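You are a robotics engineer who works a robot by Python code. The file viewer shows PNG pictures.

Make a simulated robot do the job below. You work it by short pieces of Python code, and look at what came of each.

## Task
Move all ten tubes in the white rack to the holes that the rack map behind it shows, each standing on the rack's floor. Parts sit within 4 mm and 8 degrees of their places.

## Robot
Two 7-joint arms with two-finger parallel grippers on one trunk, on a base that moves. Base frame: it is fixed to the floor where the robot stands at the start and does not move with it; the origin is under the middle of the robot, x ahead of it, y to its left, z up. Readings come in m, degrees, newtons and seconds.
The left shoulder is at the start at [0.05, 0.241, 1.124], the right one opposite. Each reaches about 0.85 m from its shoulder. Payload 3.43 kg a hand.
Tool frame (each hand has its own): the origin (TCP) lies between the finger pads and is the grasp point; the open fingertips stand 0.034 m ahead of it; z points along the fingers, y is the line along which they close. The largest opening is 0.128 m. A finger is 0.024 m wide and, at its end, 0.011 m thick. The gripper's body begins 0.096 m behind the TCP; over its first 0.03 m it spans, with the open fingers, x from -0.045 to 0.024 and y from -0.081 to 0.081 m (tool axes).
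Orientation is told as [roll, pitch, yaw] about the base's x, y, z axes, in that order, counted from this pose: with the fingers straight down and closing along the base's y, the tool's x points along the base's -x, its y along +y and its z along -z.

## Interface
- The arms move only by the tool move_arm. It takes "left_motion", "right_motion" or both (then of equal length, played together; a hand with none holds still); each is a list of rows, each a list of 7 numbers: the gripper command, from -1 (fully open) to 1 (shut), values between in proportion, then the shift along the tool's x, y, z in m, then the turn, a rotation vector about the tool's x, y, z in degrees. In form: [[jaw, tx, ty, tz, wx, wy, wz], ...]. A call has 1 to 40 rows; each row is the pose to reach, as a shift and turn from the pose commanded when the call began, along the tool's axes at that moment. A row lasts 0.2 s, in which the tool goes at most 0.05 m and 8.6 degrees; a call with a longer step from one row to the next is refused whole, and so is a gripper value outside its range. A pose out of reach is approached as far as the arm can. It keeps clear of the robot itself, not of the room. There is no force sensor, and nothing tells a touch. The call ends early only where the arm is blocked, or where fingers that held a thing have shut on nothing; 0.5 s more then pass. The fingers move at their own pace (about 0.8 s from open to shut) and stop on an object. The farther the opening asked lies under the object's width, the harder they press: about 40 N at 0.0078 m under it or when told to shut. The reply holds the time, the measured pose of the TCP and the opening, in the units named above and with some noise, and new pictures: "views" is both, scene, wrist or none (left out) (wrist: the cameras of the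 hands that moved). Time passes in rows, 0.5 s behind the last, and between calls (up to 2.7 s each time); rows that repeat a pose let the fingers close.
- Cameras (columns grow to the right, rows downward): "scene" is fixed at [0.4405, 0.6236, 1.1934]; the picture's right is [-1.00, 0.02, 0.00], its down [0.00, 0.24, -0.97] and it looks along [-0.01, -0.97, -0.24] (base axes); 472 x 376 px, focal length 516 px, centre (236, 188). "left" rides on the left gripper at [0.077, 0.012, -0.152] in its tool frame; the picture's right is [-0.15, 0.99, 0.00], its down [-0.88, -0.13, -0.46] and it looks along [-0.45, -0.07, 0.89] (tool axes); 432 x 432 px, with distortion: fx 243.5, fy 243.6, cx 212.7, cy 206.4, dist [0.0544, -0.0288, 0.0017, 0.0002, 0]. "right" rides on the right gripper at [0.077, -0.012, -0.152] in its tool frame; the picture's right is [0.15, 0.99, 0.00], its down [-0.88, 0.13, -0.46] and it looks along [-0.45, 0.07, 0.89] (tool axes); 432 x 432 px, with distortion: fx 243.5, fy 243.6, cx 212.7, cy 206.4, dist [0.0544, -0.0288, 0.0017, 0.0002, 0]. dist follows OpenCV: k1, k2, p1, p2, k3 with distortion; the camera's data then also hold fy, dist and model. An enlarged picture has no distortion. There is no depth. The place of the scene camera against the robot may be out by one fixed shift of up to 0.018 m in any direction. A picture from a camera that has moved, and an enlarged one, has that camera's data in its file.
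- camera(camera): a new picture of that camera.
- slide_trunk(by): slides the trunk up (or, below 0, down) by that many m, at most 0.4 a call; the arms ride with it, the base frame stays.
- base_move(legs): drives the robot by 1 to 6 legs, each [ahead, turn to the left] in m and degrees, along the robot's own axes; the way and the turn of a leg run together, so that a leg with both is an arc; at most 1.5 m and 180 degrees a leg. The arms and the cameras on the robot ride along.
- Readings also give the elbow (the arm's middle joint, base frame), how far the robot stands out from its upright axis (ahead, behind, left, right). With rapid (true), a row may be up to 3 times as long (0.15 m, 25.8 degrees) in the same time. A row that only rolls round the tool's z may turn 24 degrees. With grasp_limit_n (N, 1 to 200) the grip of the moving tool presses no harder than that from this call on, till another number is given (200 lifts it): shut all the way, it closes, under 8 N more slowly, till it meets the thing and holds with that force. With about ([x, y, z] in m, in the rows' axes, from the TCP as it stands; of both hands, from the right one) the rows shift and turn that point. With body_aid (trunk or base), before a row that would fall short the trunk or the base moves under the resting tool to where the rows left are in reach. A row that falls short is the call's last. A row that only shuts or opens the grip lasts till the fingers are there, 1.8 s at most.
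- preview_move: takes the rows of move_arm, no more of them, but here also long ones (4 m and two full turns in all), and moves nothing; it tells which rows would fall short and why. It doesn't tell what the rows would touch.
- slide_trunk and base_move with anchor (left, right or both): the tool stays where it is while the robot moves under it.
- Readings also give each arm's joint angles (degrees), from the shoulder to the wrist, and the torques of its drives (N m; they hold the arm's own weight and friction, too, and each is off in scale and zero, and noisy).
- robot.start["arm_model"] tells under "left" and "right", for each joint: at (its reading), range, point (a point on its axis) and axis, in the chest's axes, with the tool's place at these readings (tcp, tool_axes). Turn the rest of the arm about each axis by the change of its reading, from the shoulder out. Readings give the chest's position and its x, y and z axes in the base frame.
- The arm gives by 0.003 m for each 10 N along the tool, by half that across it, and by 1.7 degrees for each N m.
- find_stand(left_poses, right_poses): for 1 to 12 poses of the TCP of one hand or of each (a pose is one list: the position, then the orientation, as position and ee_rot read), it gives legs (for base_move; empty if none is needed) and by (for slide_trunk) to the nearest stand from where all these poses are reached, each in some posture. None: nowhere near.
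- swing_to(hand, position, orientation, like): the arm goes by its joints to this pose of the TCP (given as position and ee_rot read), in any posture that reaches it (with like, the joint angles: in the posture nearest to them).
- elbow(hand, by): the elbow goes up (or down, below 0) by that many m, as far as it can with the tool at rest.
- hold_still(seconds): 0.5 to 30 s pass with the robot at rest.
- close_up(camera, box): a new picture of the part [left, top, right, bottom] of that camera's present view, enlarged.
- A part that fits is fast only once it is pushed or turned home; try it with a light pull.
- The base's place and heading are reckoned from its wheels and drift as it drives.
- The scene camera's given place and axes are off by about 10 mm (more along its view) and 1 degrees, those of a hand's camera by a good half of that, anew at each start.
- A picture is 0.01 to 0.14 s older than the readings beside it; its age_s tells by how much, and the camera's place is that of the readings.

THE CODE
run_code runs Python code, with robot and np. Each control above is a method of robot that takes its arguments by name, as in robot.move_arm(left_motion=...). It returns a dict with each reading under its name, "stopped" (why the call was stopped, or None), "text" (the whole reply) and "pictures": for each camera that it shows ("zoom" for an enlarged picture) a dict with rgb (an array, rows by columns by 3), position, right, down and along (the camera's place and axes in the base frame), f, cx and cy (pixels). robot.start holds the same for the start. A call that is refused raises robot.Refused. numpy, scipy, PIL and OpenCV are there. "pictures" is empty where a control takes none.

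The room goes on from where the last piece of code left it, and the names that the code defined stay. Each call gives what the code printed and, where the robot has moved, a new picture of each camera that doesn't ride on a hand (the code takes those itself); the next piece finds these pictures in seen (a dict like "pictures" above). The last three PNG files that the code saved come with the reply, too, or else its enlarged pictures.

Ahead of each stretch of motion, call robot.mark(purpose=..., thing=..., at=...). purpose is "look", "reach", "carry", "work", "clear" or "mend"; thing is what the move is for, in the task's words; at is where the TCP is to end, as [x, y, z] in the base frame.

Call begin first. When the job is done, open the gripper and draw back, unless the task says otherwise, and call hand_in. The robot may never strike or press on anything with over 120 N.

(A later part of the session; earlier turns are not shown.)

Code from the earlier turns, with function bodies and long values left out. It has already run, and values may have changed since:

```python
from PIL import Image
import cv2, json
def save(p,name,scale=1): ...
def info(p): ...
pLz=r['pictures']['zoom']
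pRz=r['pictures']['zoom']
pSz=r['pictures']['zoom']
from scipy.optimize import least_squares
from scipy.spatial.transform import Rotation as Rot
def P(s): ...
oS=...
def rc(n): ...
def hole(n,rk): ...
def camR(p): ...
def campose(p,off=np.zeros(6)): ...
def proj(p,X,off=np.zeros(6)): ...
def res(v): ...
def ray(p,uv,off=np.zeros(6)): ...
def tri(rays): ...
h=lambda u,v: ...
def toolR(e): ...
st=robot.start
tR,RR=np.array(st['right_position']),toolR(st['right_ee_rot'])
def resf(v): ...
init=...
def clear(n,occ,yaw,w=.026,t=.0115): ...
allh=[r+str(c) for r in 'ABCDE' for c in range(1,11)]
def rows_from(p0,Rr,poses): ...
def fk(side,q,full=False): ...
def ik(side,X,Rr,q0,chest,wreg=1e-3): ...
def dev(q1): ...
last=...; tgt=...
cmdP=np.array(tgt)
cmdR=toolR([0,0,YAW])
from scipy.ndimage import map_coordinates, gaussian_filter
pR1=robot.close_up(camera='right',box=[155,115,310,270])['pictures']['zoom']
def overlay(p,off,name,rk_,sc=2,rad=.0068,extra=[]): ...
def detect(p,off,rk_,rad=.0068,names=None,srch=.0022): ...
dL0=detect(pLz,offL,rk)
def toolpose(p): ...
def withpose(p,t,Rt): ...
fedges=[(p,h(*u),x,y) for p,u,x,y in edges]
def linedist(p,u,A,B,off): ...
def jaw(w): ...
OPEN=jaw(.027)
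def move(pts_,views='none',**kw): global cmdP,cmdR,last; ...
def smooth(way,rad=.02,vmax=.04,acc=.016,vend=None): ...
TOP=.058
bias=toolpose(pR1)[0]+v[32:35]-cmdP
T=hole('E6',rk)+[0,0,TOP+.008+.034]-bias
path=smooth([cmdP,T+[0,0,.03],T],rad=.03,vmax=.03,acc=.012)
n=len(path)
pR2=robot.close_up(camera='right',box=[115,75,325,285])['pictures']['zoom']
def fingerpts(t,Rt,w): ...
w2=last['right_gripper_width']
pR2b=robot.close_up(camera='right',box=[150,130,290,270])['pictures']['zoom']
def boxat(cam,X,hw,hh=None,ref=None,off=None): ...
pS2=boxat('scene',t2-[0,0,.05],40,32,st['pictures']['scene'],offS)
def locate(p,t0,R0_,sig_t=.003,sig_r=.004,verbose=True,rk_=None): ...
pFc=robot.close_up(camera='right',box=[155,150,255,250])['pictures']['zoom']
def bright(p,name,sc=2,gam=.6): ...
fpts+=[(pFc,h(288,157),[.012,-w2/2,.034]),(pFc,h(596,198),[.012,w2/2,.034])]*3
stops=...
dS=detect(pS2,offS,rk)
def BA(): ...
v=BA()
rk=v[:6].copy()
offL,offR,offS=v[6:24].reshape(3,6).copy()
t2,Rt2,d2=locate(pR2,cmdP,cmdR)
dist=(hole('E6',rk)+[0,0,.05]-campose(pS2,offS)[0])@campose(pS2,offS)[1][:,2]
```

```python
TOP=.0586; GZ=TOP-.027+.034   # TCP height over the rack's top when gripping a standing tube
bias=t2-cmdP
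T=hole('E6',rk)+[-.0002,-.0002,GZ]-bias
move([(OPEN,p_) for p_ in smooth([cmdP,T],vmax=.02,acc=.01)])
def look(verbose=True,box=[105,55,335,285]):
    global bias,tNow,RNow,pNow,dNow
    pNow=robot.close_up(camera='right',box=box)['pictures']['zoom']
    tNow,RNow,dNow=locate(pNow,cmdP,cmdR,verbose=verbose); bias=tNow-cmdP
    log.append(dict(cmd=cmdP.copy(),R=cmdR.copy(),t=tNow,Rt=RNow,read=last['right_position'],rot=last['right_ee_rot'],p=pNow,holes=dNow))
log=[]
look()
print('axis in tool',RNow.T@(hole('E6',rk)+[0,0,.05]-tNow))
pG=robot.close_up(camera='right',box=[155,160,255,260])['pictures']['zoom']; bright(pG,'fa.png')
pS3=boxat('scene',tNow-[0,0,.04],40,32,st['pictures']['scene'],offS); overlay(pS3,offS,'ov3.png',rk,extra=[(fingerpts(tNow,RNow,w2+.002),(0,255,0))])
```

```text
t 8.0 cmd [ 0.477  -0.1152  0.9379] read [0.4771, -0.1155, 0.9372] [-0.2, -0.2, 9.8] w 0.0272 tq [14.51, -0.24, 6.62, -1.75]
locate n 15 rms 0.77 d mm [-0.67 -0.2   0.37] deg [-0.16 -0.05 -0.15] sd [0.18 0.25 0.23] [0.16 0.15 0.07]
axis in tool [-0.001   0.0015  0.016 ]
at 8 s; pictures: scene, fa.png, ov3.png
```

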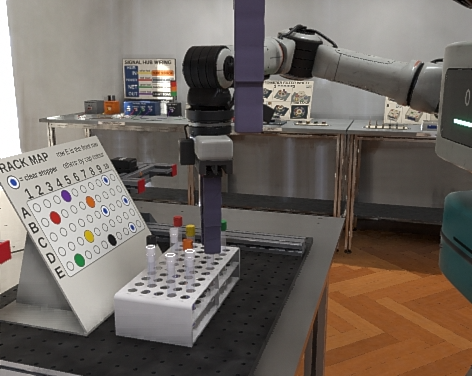

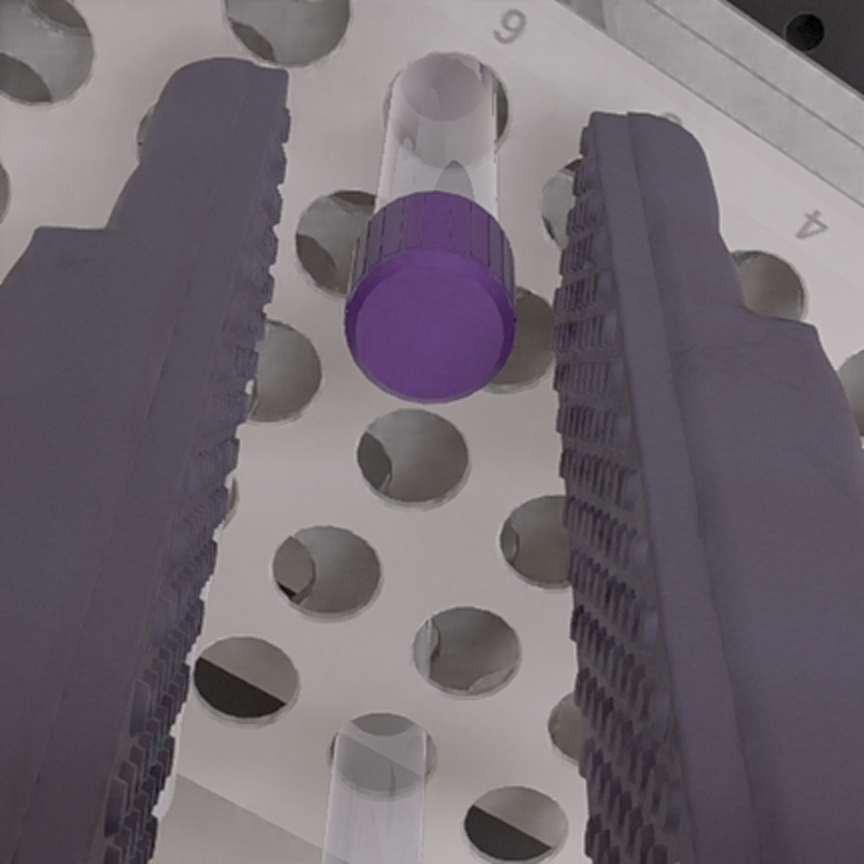

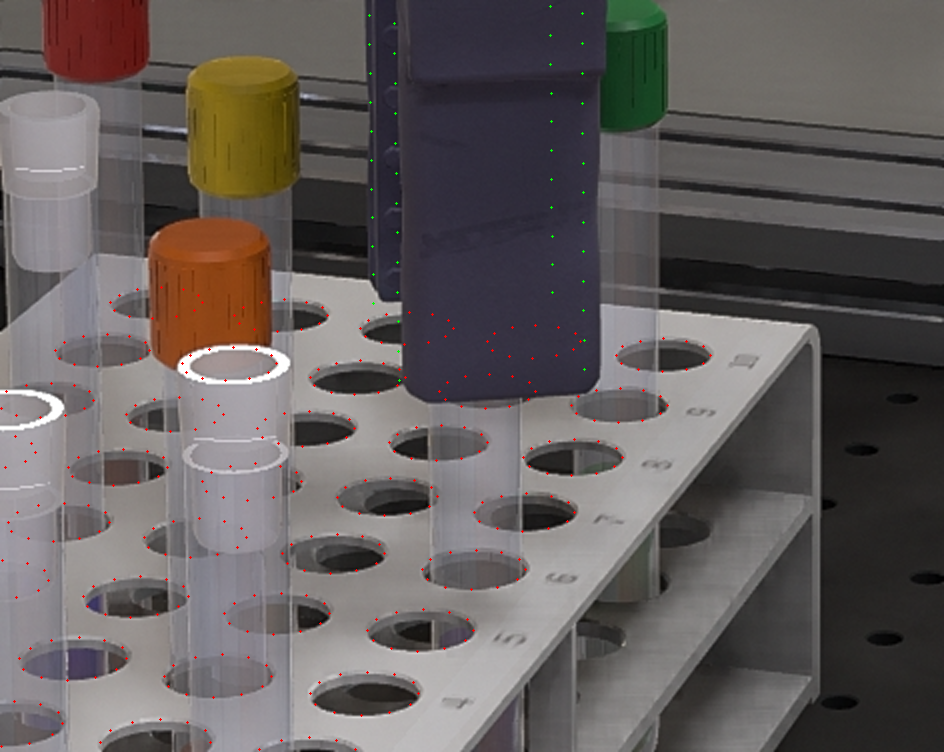

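```python
T=cmdP+[.0004,.0009,0]
move([(OPEN,T),(1.,T)],grasp_limit_n=15)
look()
print('axis in tool',RNow.T@(hole('E6',rk)+[0,0,.05]-tNow))
pG=robot.close_up(camera='right',box=[155,160,255,260])['pictures']['zoom']; bright(pG,'fa.png')
pS3=boxat('scene',tNow-[0,0,.04],40,32,st['pictures']['scene'],offS); overlay(pS3,offS,'ov3.png',rk,extra=[(fingerpts(tNow,RNow,last['right_gripper_width']+.002),(0,255,0))])
print({n:(a[2]*1000).round(1) for n,a in detect(pS3,offS,rk).items()})
```

```text
t 10.0 cmd [ 0.4774 -0.1143  0.9379] read [0.4771, -0.1154, 0.9371] [-0.1, -0.2, 9.8] w 0.0138 tq [14.78, -0.02, 6.68, -1.57]
locate n 15 rms 0.75 d mm [-1.11 -0.87  0.26] deg [-0.17 -0.1  -0.2 ] sd [0.18 0.21 0.19] [0.14 0.16 0.06]
axis in tool [-0.001   0.0013  0.0159]
{'A9': array([-0.2, -0.4]), 'C5': array([0. , 0.3]), 'D4': array([-0.2, -0.4]), 'D6': array([-0.1, -0.1]), 'E4': array([-0.2,  0.2]), 'E8': array([-0.2,  0.2]), 'E9': array([ 0. , -0.1])}
at 10 s; pictures: scene, fa.png, ov3.png
```

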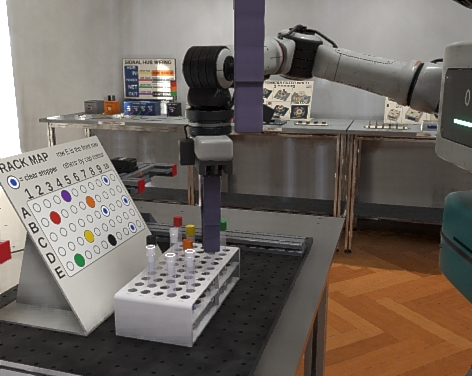

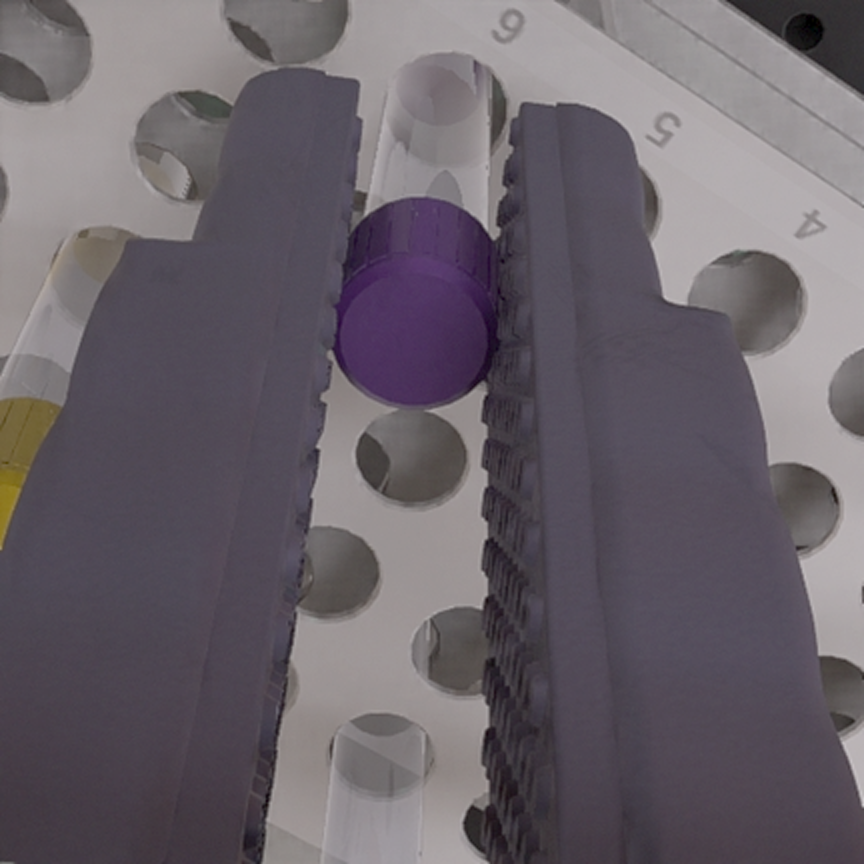

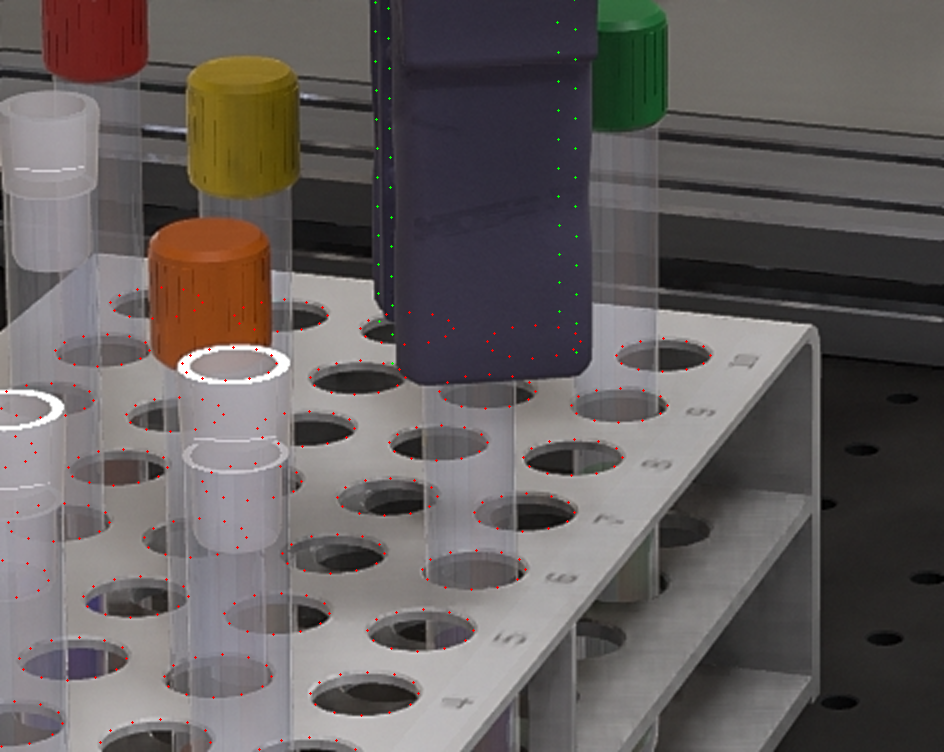

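```python
occ=dict(init)
def pathclear(way,skip):
    best=1
    for m in occ:
        if m in skip: continue
        q=hole(m,rk)[:2]
        for a,b in zip(way[:-1],way[1:]):
            a,b=a[:2],b[:2]; d=b-a; t=np.clip((q-a)@d/(d@d),0,1); best=min(best,np.linalg.norm(a+t*d-q))
    return best-.0136
print(pathclear([hole('E6',rk),hole('C9',rk)],['E6']))
D=hole('C9',rk)+[0,0,GZ]
robot.mark(purpose='carry',thing='purple-capped tube, from E6 to the spare hole C9',at=[float(a) for a in D])
b0=np.array([-.0005,0,.0003])
Hh=D-b0+[0,0,.064]
path=smooth([cmdP,cmdP+[0,0,.09],Hh+[0,0,.026],Hh],rad=[.025,.016],vmax=.026,acc=.011,vend=.008)
move([(1.,p_) for p_ in path])
look()
def tubepts(t,Rt,z0=.034,z1=.122,c0=(0,0),c1=(0,0),r=.0061):
    out=[]
    for z in np.linspace(z0,z1,8):
        a=(z-z0)/(z1-z0); c=np.array(c0)*(1-a)+np.array(c1)*a
        out+=[t+Rt@np.array([c[0]+x,c[1]+y,z]) for x,y in[(r,0),(-r,0),(0,r),(0,-r)]]
    return np.array(out)
print('hole in tool',RNow.T@(hole('C9',rk)-tNow))
pH=robot.close_up(camera='right',box=[170,125,245,200])['pictures']['zoom']; save(pH,'fa.png',2)
pS4=boxat('scene',hole('C9',rk)+[0,0,.04],48,38,st['pictures']['scene'],offS); save(pS4,'fs.png',2)
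save(pNow,'right.png',2)
```

```text
0.008662761514551762
t 12.5 cmd [ 0.4974 -0.1855  1.0015] read [0.4982, -0.1865, 1.0003] [0.0, -0.2, 9.9] w 0.0138 tq [14.81, -0.67, 6.59, -1.46]
locate n 22 rms 0.3 d mm [ 0.33 -1.62 -1.47] deg [-0.03 -0.05 -0.02] sd [0.34 0.32 0.37] [0.15 0.15 0.04]
hole in tool [0.0006 0.0018 0.1278]
at 12 s; pictures: scene, fa.png, fs.png, right.png
```

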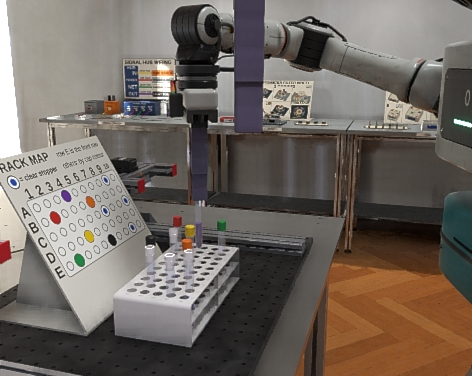

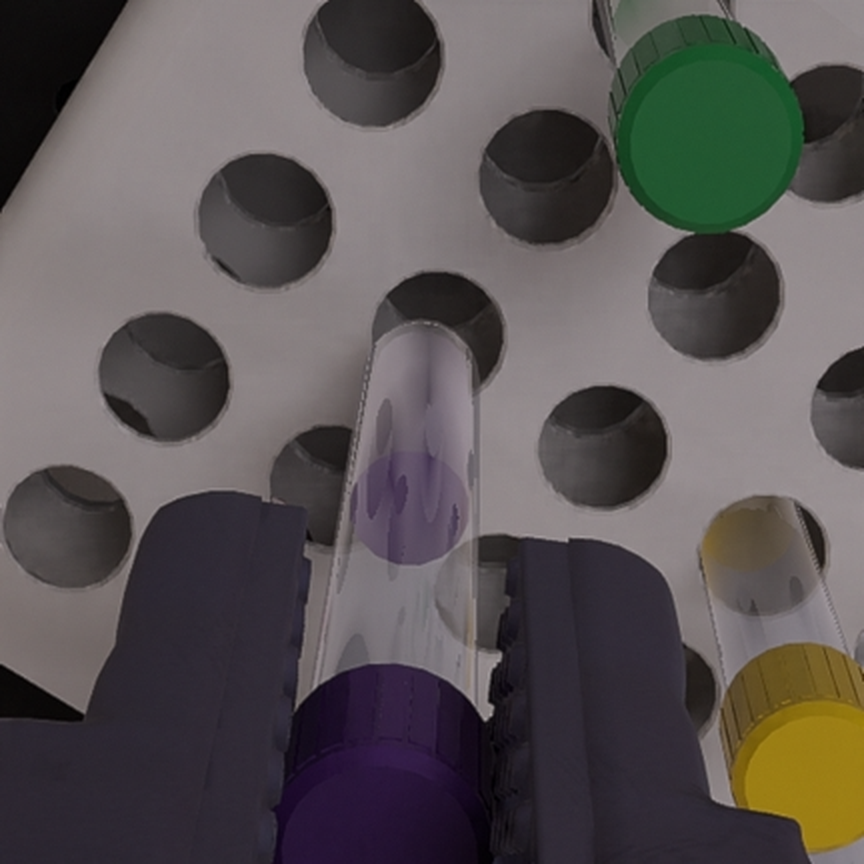

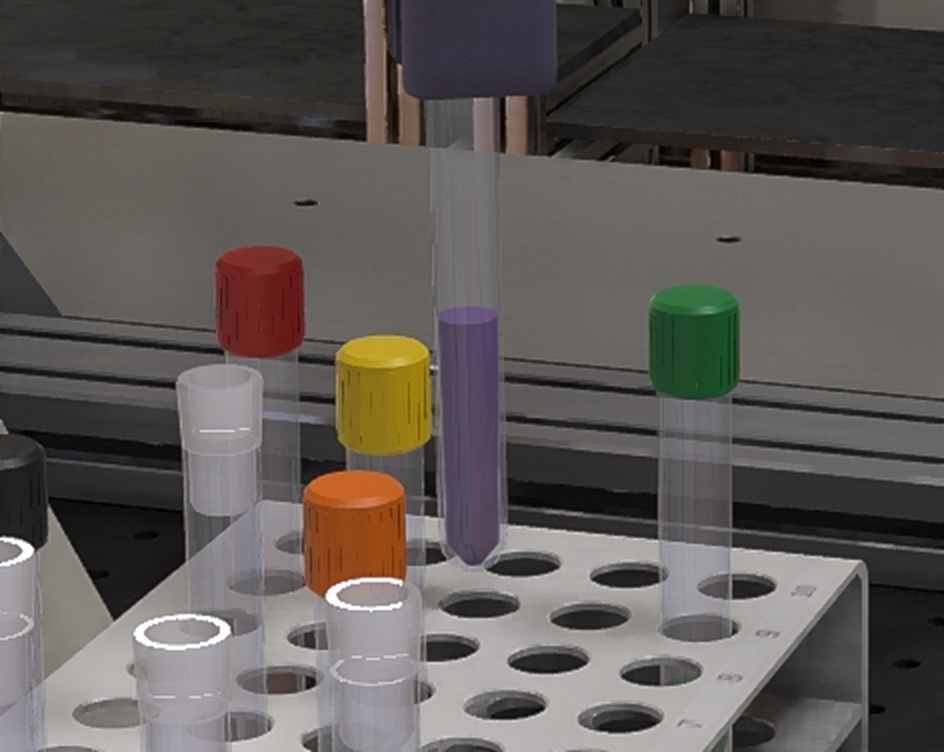

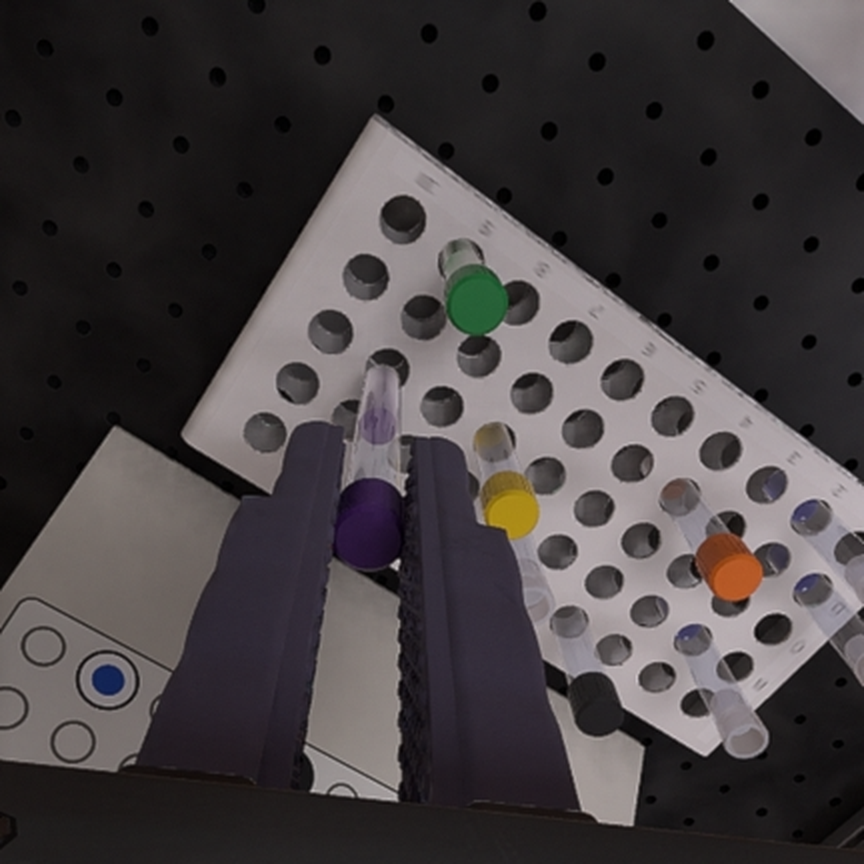

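```python
pHc=withpose(pH,tNow,RNow)
for nm,a,b in[('liquid top',(408,508),(468,316)),('bottom circle',(423,380),(473,538)),('hole',(439,337),(479,604))]:
    Xc,e=tri([ray(pHc,h(*a),offR),ray(pS4,h(*b),offS)]); print(nm,(Xc-hole('C9',rk))*1000,e,'in tool',RNow.T@(Xc-tNow)*1000)
c,d=ray(pS4,h(473,572),offS); X=c+d*((hole('C9',rk)[1]-.0016-c[1])/d[1]); print('tip',(X-hole('C9',rk))*1000,RNow.T@(X-tNow)*1000)
for L in log: print(L['cmd'],((np.array(L['read'])-L['cmd'])*1000).round(1),((L['t']-L['cmd'])*1000).round(1),L['rot'])
```

```text
liquid top [ 2.0841 -1.2418 51.045 ] [0.0001, 0.0001] in tool [-1.2352  0.1996 76.7843]
bottom circle [ 1.7494 -0.6538 11.5379] [0.0, 0.0] in tool [ -0.9754   0.8606 116.2908]
hole [ 0.4921  0.3756 -0.1274] [0.0003, 0.0003] in tool [  0.094    2.0994 127.9545]
tip [ 1.906  -1.6     5.0369] [ -0.9603  -0.0945 122.7924]
[ 0.477  -0.1152  0.9379] [ 0.1 -0.3 -0.7] [-0.7 -0.2  0.4] [-0.2, -0.2, 9.8]
[ 0.4774 -0.1143  0.9379] [-0.3 -1.1 -0.8] [-1.1 -0.9  0.3] [-0.1, -0.2, 9.8]
[ 0.4974 -0.1855  1.0015] [ 0.8 -1.  -1.2] [ 0.3 -1.6 -1.5] [0.0, -0.2, 9.9]
at 12 s; pictures: none, as the robot has not moved
```

```python
T=cmdP+[-.0009,.0004,0]
move([(1.,T-[0,0,dz]) for dz in(.002,.007,.014,.021,.026)])
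look()
print('hole in tool',RNow.T@(hole('C9',rk)-tNow)*1000)
pH=robot.close_up(camera='right',box=[170,130,245,205])['pictures']['zoom']; save(pH,'fa.png',2)
pS4=boxat('scene',hole('C9',rk)+[0,0,.02],40,32,st['pictures']['scene'],offS); overlay(pS4,offS,'fs.png',rk)
```

```text
t 14.0 cmd [ 0.4965 -0.1851  0.9755] read [0.4965, -0.1863, 0.9752] [0.0, 0.0, 10.0] w 0.0138 tq [14.56, -0.9, 6.74, -1.73]
locate n 19 rms 0.28 d mm [-0.37 -0.49  0.57] deg [-0.08 -0.03  0.03] sd [0.27 0.27 0.36] [0.16 0.14 0.04]
hole in tool [ -0.742    0.1157 103.8664]
at 14 s; pictures: scene, fa.png, fs.png
```

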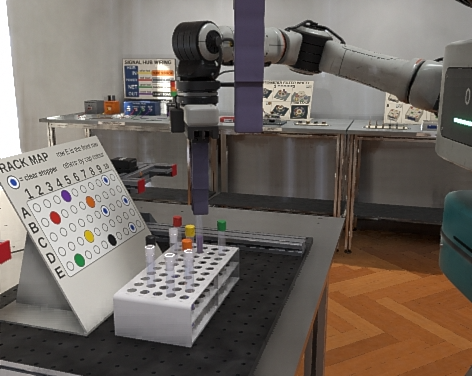

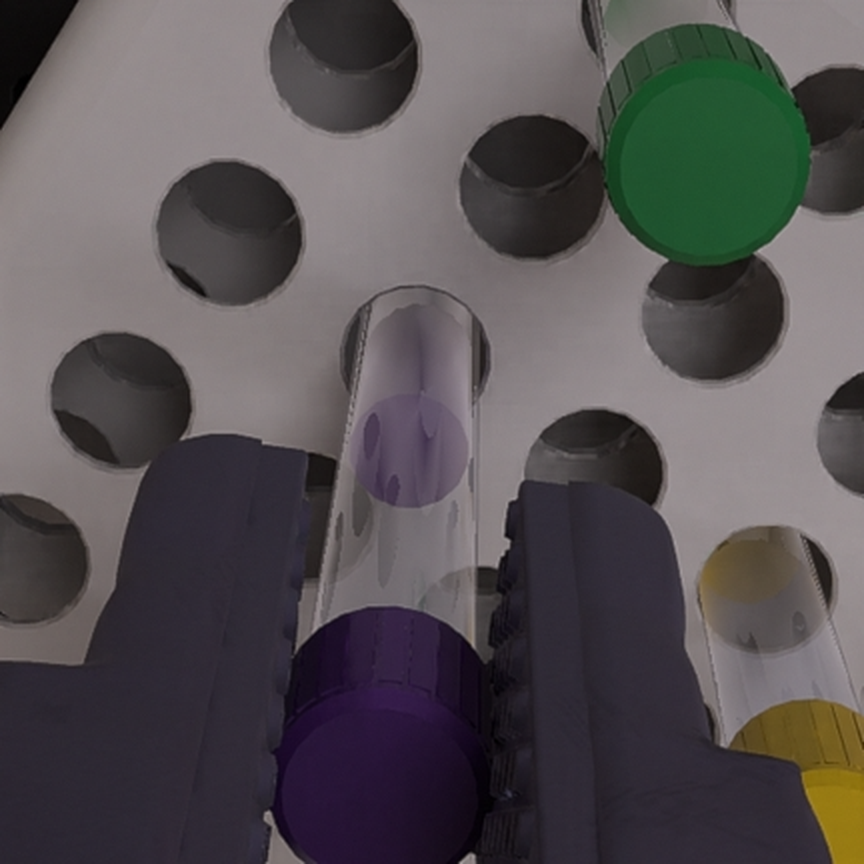

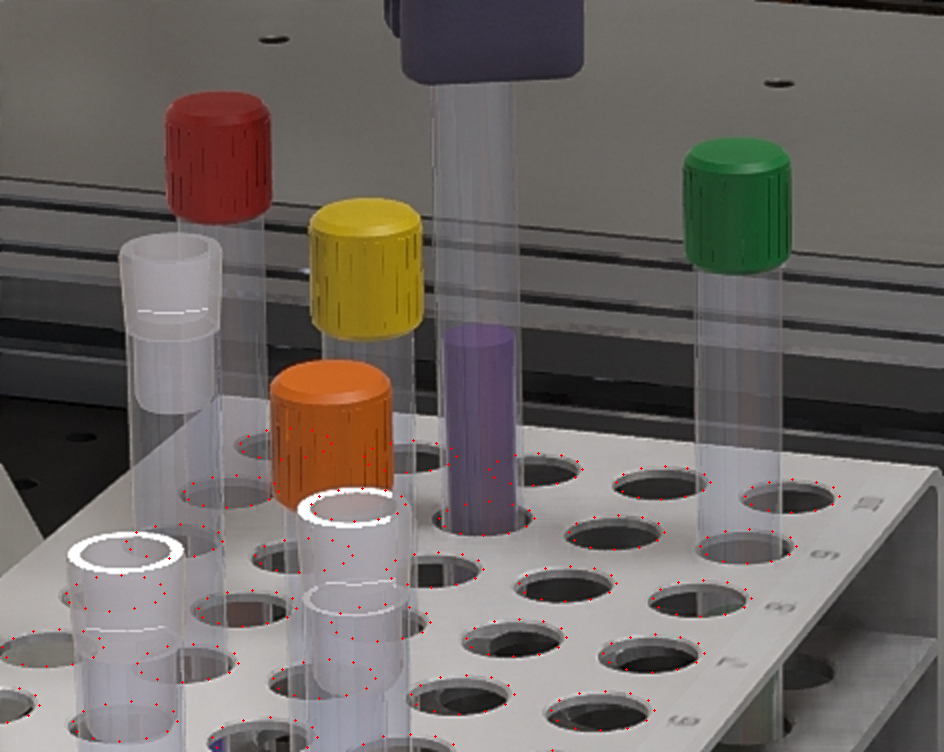

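```python
b0=np.array([-.0005,-.00035,.00045])
ZG=rk[2]+GZ   # true TCP height at a standing tube
SC=st['pictures']['scene']
T=np.r_[cmdP[:2],.9377]
move([(1.,p_) for p_ in smooth([cmdP,T],vmax=.012,acc=.008,vend=.005)])
look(); print('hole in tool',RNow.T@(hole('C9',rk)-tNow)*1000)
pG=robot.close_up(camera='right',box=[155,160,255,260])['pictures']['zoom']; bright(pG,'fa.png',1)
def name(c): return 'clear-stoppered tube' if c=='clear' else c+'-capped tube'
def release(src,dst):
    occ[dst]=occ.pop(src)
    T=np.r_[cmdP[:2],ZG+.042]
    robot.mark(purpose='clear',thing=name(occ[dst])+' in hole '+dst,at=[float(a) for a in T])
    move([(OPEN,cmdP)]+[(OPEN,p_) for p_ in smooth([cmdP,T],vmax=.025,acc=.014)])
def reach(n,d=(0,0)):
    T=hole(n,rk)+[d[0],d[1],GZ]
    robot.mark(purpose='reach',thing=name(occ[n])+' in hole '+n,at=[float(a) for a in T])
    T=T-b0; zt=ZG+.054
    move([(OPEN,p_) for p_ in smooth([cmdP,np.r_[cmdP[:2],zt],np.r_[T[:2],zt],T],rad=[.012,.018],vmax=.032,acc=.012,vend=.006)])
    look(); print('axis in tool',RNow.T@(hole(n,rk)+[0,0,.05]-tNow)*1000)
release('E6','C9')
look(); overlay(withpose(pNow,tNow,RNow),offR,'ov.png',rk,extra=[(np.array([hole(n,rk)+[.0075*np.cos(a),.0075*np.sin(a),TOP-.001] for n in occ for a in np.arange(0,6.28,.4)]),(0,255,0))])
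reach('A4')
pG=robot.close_up(camera='right',box=[155,160,255,260])['pictures']['zoom']; bright(pG,'fb.png',2)
```

```text
t 15.5 cmd [ 0.4965 -0.1851  0.9377] read [0.4963, -0.1863, 0.9391] [-0.1, 0.0, 10.0] w 0.0138 tq [15.28, -0.81, 6.99, -1.58]
locate n 16 rms 0.36 d mm [-0.73 -1.31  0.7 ] deg [-0.1   0.01  0.1 ] sd [0.18 0.17 0.33] [0.15 0.14 0.04]
hole in tool [-1.3001  0.8052 66.1662]
t 17.1 cmd [ 0.4965 -0.1851  0.9798] read [0.4978, -0.187, 0.9802] [-0.1, 0.1, 10.0] w 0.027 tq [15.26, -1.1, 6.79, -1.5]
locate n 20 rms 0.4 d mm [ 1.63 -1.61 -0.77] deg [-0.07  0.08  0.12] sd [0.3  0.26 0.33] [0.14 0.16 0.04]
t 19.6 cmd [ 0.5649 -0.0952  0.9374] read [0.564, -0.0944, 0.9376] [-0.1, 0.1, 10.0] w 0.027 tq [17.08, 0.6, 5.92, -1.22]
locate n 16 rms 0.47 d mm [-1.26 -0.38  0.56] deg [-0.18 -0.    0.07] sd [0.23 0.23 0.22] [0.19 0.2  0.04]
axis in tool [-0.7579 -0.0525 15.7067]
at 20 s; pictures: scene, fa.png, ov.png, fb.png
```

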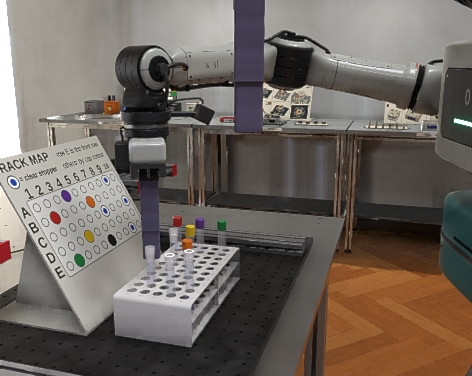

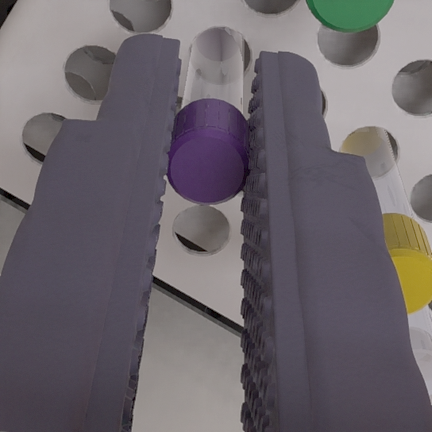

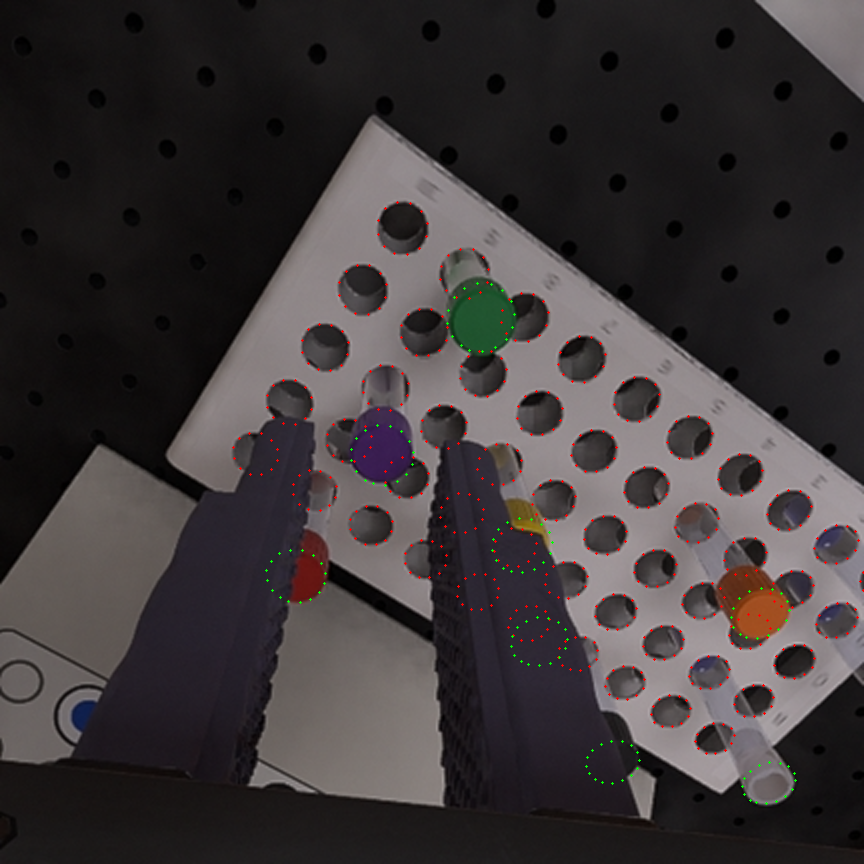

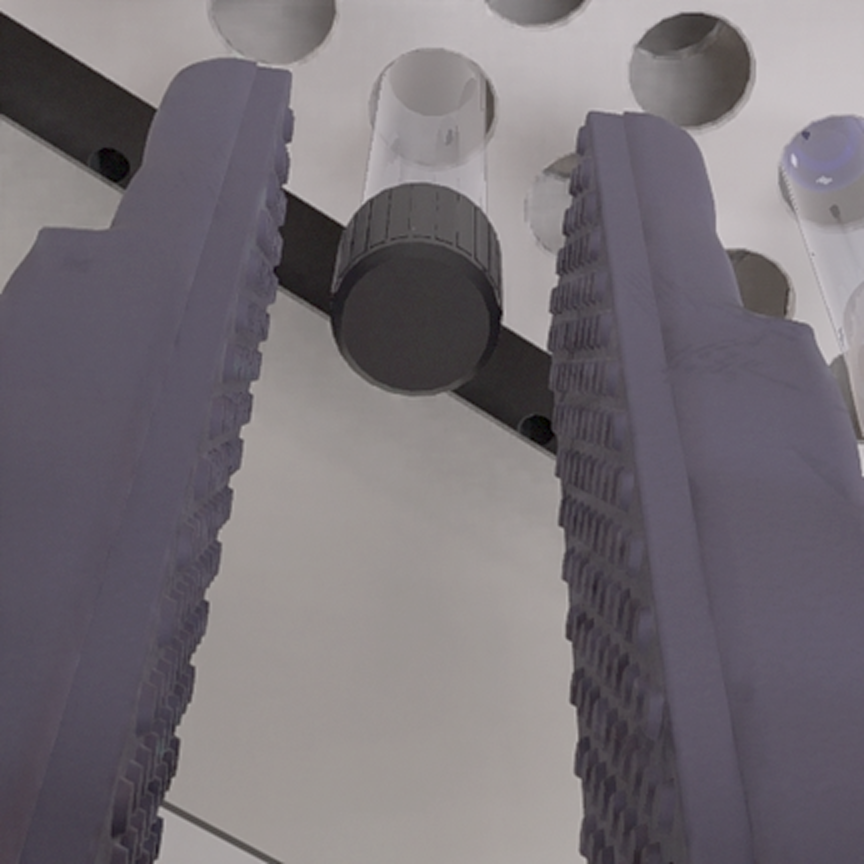

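```python
def grip(n):
    global inTool,zGrip
    move([(1.,cmdP)],grasp_limit_n=15)
    assert .010<last['right_gripper_width']<.016
    look(); inTool=RNow.T@(hole(n,rk)+[0,0,.03]-tNow); zGrip=tNow[2]; print('axis in tool',inTool*1000,'z',zGrip)
def carry(src,dst,label=None):
    D=hole(dst,rk)+[0,0,GZ]-cmdR@np.array([inTool[0],0,0])
    robot.mark(purpose='carry',thing=name(occ[src])+', from '+src+' to '+(label or 'hole '+dst),at=[float(a) for a in D])
    Hh=D-b0+[0,0,.064]; cl=pathclear([hole(src,rk),hole(dst,rk)],[src]); low=cl>=.008
    zt=ZG+(.094 if low else .132); print('path clearance',cl,'low' if low else 'high')
    S=cmdP+[-.001,.0002,0]
    path=smooth([S,np.r_[S[:2],zt],np.r_[Hh[:2],zt],Hh],rad=[.025,.018] if low else [.03,.03],vmax=.028 if low else .034,acc=.011,vend=.006)
    move([(1.,p_) for p_ in path])
    hover(dst)
def hover(dst):
    global pH,pS4
    look(); print('hole in tool',RNow.T@(hole(dst,rk)-tNow)*1000)
    pH=robot.close_up(camera='right',box=[165,130,250,215])['pictures']['zoom']
    pS4=boxat('scene',hole(dst,rk)+[0,0,.045],52,42,SC,offS)
    c=(inTool[0],0); ring=np.array([tNow+RNow@[c[0]+.0061*np.cos(a),.0061*np.sin(a),.1165] for a in np.arange(0,6.28,.35)])
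    tp=tubepts(tNow,RNow,z1=.1165,c0=c,c1=c).reshape(-1,4,3)
    overlay(withpose(pH,tNow,RNow),offR,'fa.png',rk,extra=[(ring,(0,255,0)),(tp[:,2:].reshape(-1,3),(0,255,0))])
    overlay(pS4,offS,'fs.png',rk,extra=[(tp[:,:2].reshape(-1,3),(0,255,0))])
grip('A4'); carry('A4','E6')
```

```text
t 21.5 cmd [ 0.5649 -0.0952  0.9374] read [0.5639, -0.0944, 0.9373] [-0.1, 0.1, 10.0] w 0.0139 tq [17.25, 0.34, 5.87, -1.55]
locate n 16 rms 0.46 d mm [-1.29 -0.44  0.24] deg [-0.12 -0.01  0.08] sd [0.23 0.22 0.22] [0.18 0.2  0.04]
axis in tool [-0.8044  0.0221 35.3891] z 0.9376233796930777
path clearance 0.014257489939471806 low
t 24.2 cmd [ 0.4768 -0.1135  1.0014] read [0.4764, -0.114, 1.0015] [0.0, 0.2, 10.0] w 0.0139 tq [14.73, -0.46, 6.66, -1.98]
locate n 15 rms 0.37 d mm [ 1.49 -0.2  -0.1 ] deg [-0.03 -0.05  0.01] sd [0.39 0.39 0.27] [0.16 0.17 0.06]
hole in tool [  1.2917   0.2892 129.0514]
at 24 s; pictures: scene, fa.png, fs.png
```

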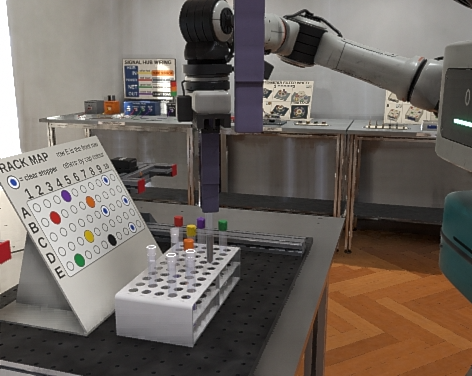

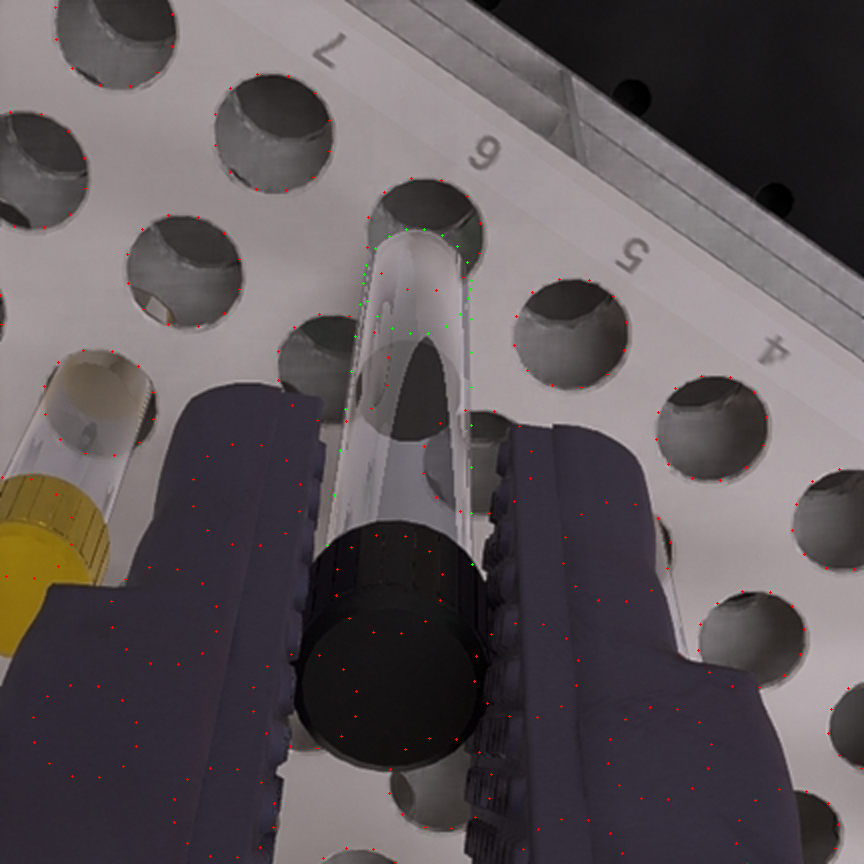

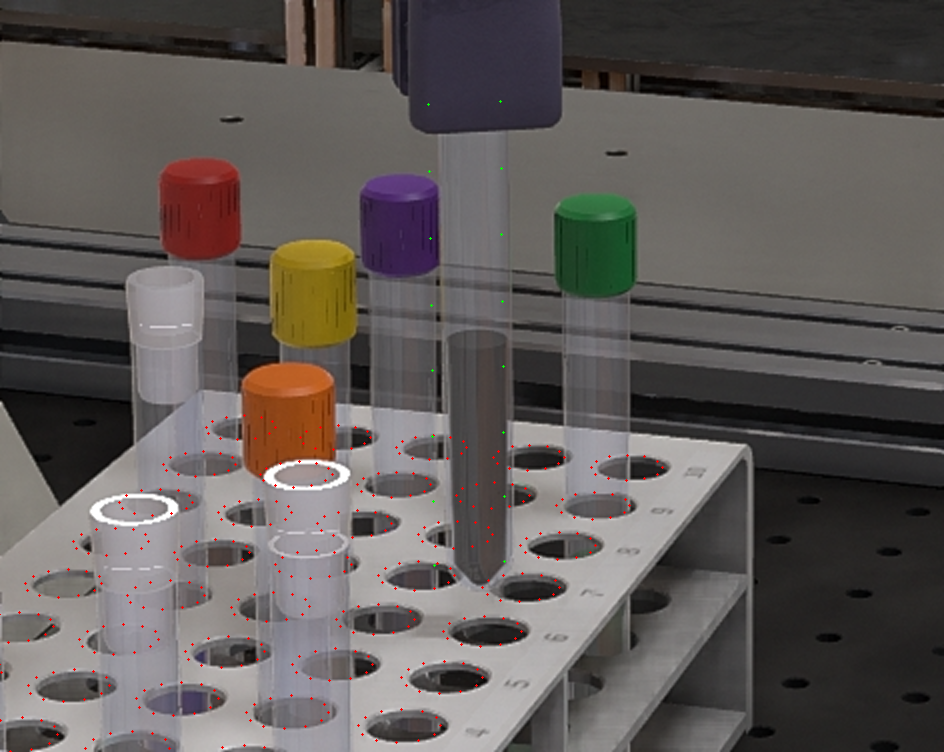

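```python
rk0=rk.copy()
aa,bb=np.meshgrid(np.arange(-.05,.0501,.0006),np.arange(-.104,.1041,.001)); aa=aa.ravel(); bb=bb.ravel()
def plate(r_):
    c,s_=np.cos(r_[3]),np.sin(r_[3]); return np.c_[r_[0]+c*aa-s_*bb,r_[1]+s_*aa+c*bb,np.full(len(aa),r_[2])]
def track():
    global rk,pT
    pT=robot.close_up(camera='scene',box=[105,205,255,355])['pictures']['zoom']
    e=(rk-rk0)[[0,1,3]]*[1000,1000,100]
    for sg in(2.5,1.0):
        ref=map_coordinates(gaussian_filter(pSz['rgb'].mean(2),sg),proj(pSz,plate(rk0),offS).T[::-1],order=1)
        g=gaussian_filter(pT['rgb'].mean(2),sg)
        def f(x):
            r_=rk0+[x[0]/1000,x[1]/1000,0,x[2]/100,0,0]
            return map_coordinates(g,proj(pT,plate(r_),offS).T[::-1],order=1)*x[3]-ref
        def J(x): return np.array([(f(x+d)-f(x-d))/.1 for d in np.eye(4)*.05]).T
        e=least_squares(f,np.r_[e,1],J,loss='cauchy',f_scale=6,max_nfev=30).x[:3]
    rk=rk0+[e[0]/1000,e[1]/1000,0,e[2]/100,0,0]
    print('rack shift mm',e[:2].round(2),'deg',np.degrees(e[2]/100).round(2))
track(); hover('E6')
```

```text
rack shift mm [-1.22  0.02] deg -0.03
locate n 16 rms 0.4 d mm [ 0.24 -0.09 -0.2 ] deg [-0.06 -0.09 -0.03] sd [0.4  0.37 0.25] [0.15 0.18 0.06]
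hole in tool [  1.3307   0.2993 128.9517]
at 24 s; pictures: fa.png, fs.png
```

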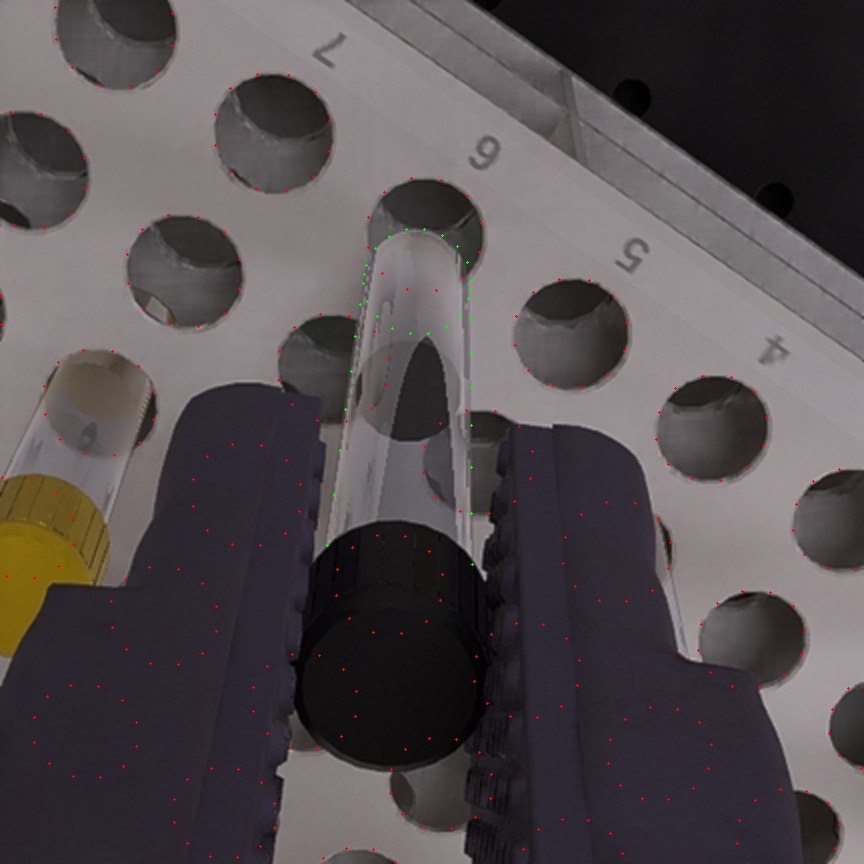

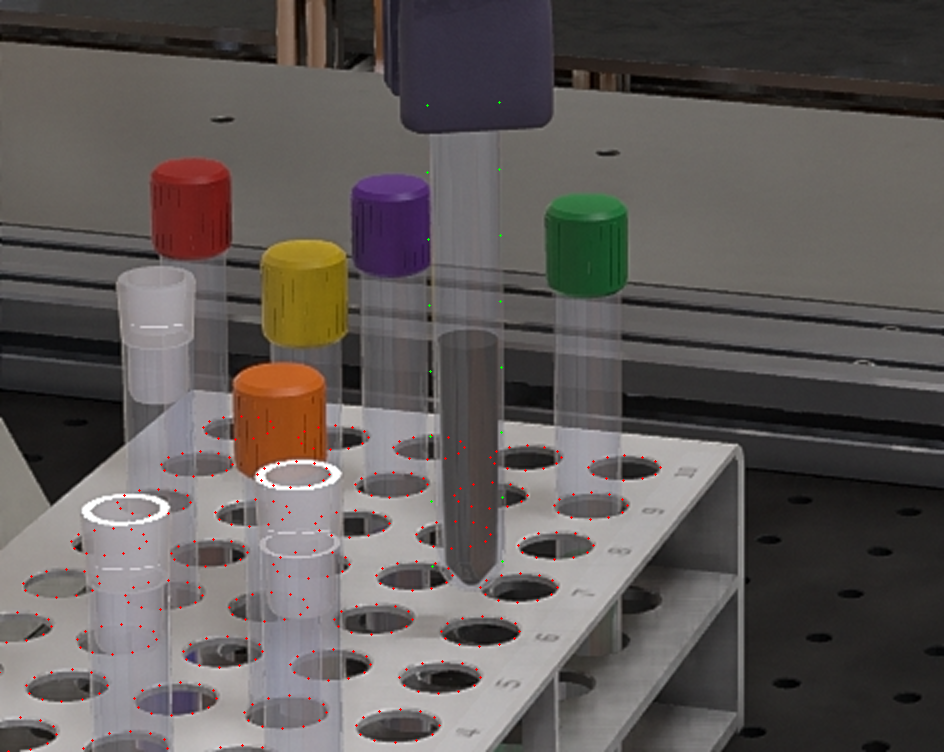

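```python
def insert(dst,tube):
    T=hole(dst,rk)-cmdR@np.array([tube[0]/1000,tube[1]/1000,0])-b0; T[2]=zGrip-b0[2]
    Tn=hole(dst,rk)-RNow@np.array([tube[0]/1000,tube[1]/1000,.12])-bias   # by the present error
    A=(T+Tn)/2
    print('correction mm',((A-cmdP)[:2]*1000).round(1),((T-cmdP)[:2]*1000).round(1))
    zs=cmdP[2]+(T[2]-cmdP[2])*np.array([2,7,14,23,32,42,52,59,63,64])/64
    fr=[0,0,.3,.7,1,1,1,1,1,1]
    move([(1.,np.r_[(A*(1-a)+T*a)[:2],z]) for z,a in zip(zs,fr)])
    track(); look(); print('hole in tool',RNow.T@(hole(dst,rk)-tNow)*1000,'z over grip z',(tNow[2]-zGrip)*1000)
    pG=robot.close_up(camera='right',box=[155,160,255,260])['pictures']['zoom']; bright(pG,'fa.png',1)
insert('E6',(-.45,-.2))
```

```text
correction mm [-1.4  0.2] [-0.9  0.3]
t 26.5 cmd [ 0.4759 -0.1132  0.9372] read [0.4764, -0.1132, 0.9377] [-0.3, -0.2, 9.9] w 0.0139 tq [14.04, -0.91, 6.12, -1.6]
rack shift mm [-1.16  0.44] deg -0.1
locate n 12 rms 0.54 d mm [0.08 0.16 0.47] deg [-0.22 -0.32 -0.04] sd [0.2  0.23 0.23] [0.16 0.18 0.06]
hole in tool [ 0.3732  0.1601 65.411 ] z over grip z 0.02281743230969635
at 27 s; pictures: scene, fa.png
```

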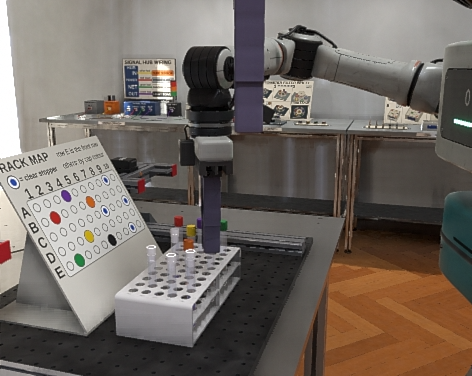

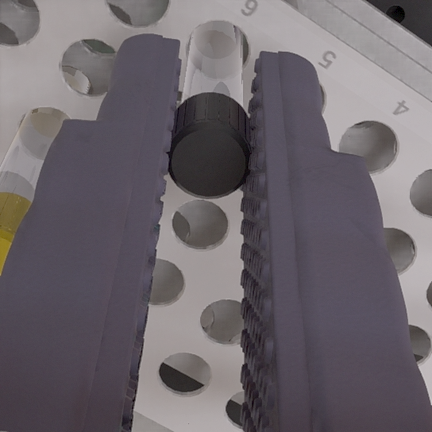

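```python
BD=[('E6',(-.67,-.2,.37)),('C9',(-.73,-1.31,.7)),('A4',(-1.26,-.38,.4)),('E6',(.08,.16,.47))]
def bat(n):
    w_=[np.exp(-np.sum((hole(n,rk)-hole(m,rk))**2)/2/.04**2) for m,_ in BD]; B=np.array([b for _,b in BD])
    return (np.dot(w_,B)+.5*B.mean(0))/(sum(w_)+.5)/1000
def reach(n,d=(0,0)):
    T=hole(n,rk)+[d[0],d[1],GZ]
    robot.mark(purpose='reach',thing=name(occ[n])+' in hole '+n,at=[float(a) for a in T])
    T=T-bat(n); zt=ZG+.054
    move([(OPEN,p_) for p_ in smooth([cmdP,np.r_[cmdP[:2],zt],np.r_[T[:2],zt],T],rad=[.012,.018],vmax=.032,acc=.012,vend=.006)])
    track(); look(); BD.append((n,bias*1000)); a=RNow.T@(hole(n,rk)+[0,0,.05]-tNow)*1000; print('axis in tool',a)
    pG=robot.close_up(camera='right',box=[155,160,255,260])['pictures']['zoom']; bright(pG,'fb.png',1)
    return abs(a[0])<2.5 and abs(a[1])<1.3
def carry(src,dst,label=None):
    global b0
    b0=bat(dst)
    D=hole(dst,rk)+[0,0,GZ]-cmdR@np.array([inTool[0],0,0])
    robot.mark(purpose='carry',thing=name(occ[src])+', from '+src+' to '+(label or 'hole '+dst),at=[float(a) for a in D])
    Hh=D-b0+[0,0,.064]; cl=pathclear([hole(src,rk),hole(dst,rk)],[src]); low=cl>=.008
    zt=ZG+(.102 if low else .134); print('path clearance',cl,'low' if low else 'high')
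    S=cmdP.copy()
    path=smooth([S,np.r_[S[:2],zt],np.r_[Hh[:2],zt],Hh],rad=[.02,.02] if low else [.03,.03],vmax=.025 if low else .034,acc=.007,vend=.006)
    move([(1.,p_) for p_ in path])
    track(); hover(dst)
release('A4','E6')
if reach('C9'): grip('C9'); carry('C9','A4')
```

```text
t 28.4 cmd [ 0.4759 -0.1132  0.9798] read [0.4775, -0.1143, 0.9817] [-0.3, -0.2, 9.9] w 0.0267 tq [14.45, -0.59, 6.19, -2.05]
t 30.5 cmd [ 0.4963 -0.1842  0.9372] read [0.4951, -0.185, 0.9401] [0.0, -0.1, 9.9] w 0.0267 tq [14.47, -0.5, 6.65, -1.25]
rack shift mm [-1.18  0.44] deg -0.09
locate n 12 rms 0.5 d mm [-0.27 -0.37  1.14] deg [ 0.04 -0.1  -0.01] sd [0.19 0.16 0.32] [0.13 0.16 0.04]
axis in tool [ 0.4733 -0.3851 16.1546]
t 32.2 cmd [ 0.4963 -0.1842  0.9372] read [0.4952, -0.1851, 0.9398] [0.0, -0.1, 9.9] w 0.014 tq [14.67, -0.78, 6.72, -1.41]
locate n 15 rms 0.54 d mm [-0.18 -0.44  0.87] deg [ 0.04 -0.12 -0.02] sd [0.18 0.16 0.31] [0.14 0.16 0.04]
axis in tool [ 0.5886 -0.3028 35.8831] z 0.9381185275575687
path clearance -0.009915243589650957 high
t 35.6 cmd [ 0.5648 -0.0947  1.0014] read [0.566, -0.0945, 1.0021] [0.1, -0.2, 9.9] w 0.014 tq [17.66, 0.23, 5.94, -2.09]
rack shift mm [-1.36  0.49] deg -0.15
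locate n 22 rms 0.59 d mm [ 0.38  0.34 -0.3 ] deg [ 0.05 -0.23 -0.06] sd [0.61 0.39 0.25] [0.17 0.27 0.04]
hole in tool [  2.6838  -0.4529 128.8105]
at 36 s; pictures: scene, fb.png, fa.png, fs.png
```

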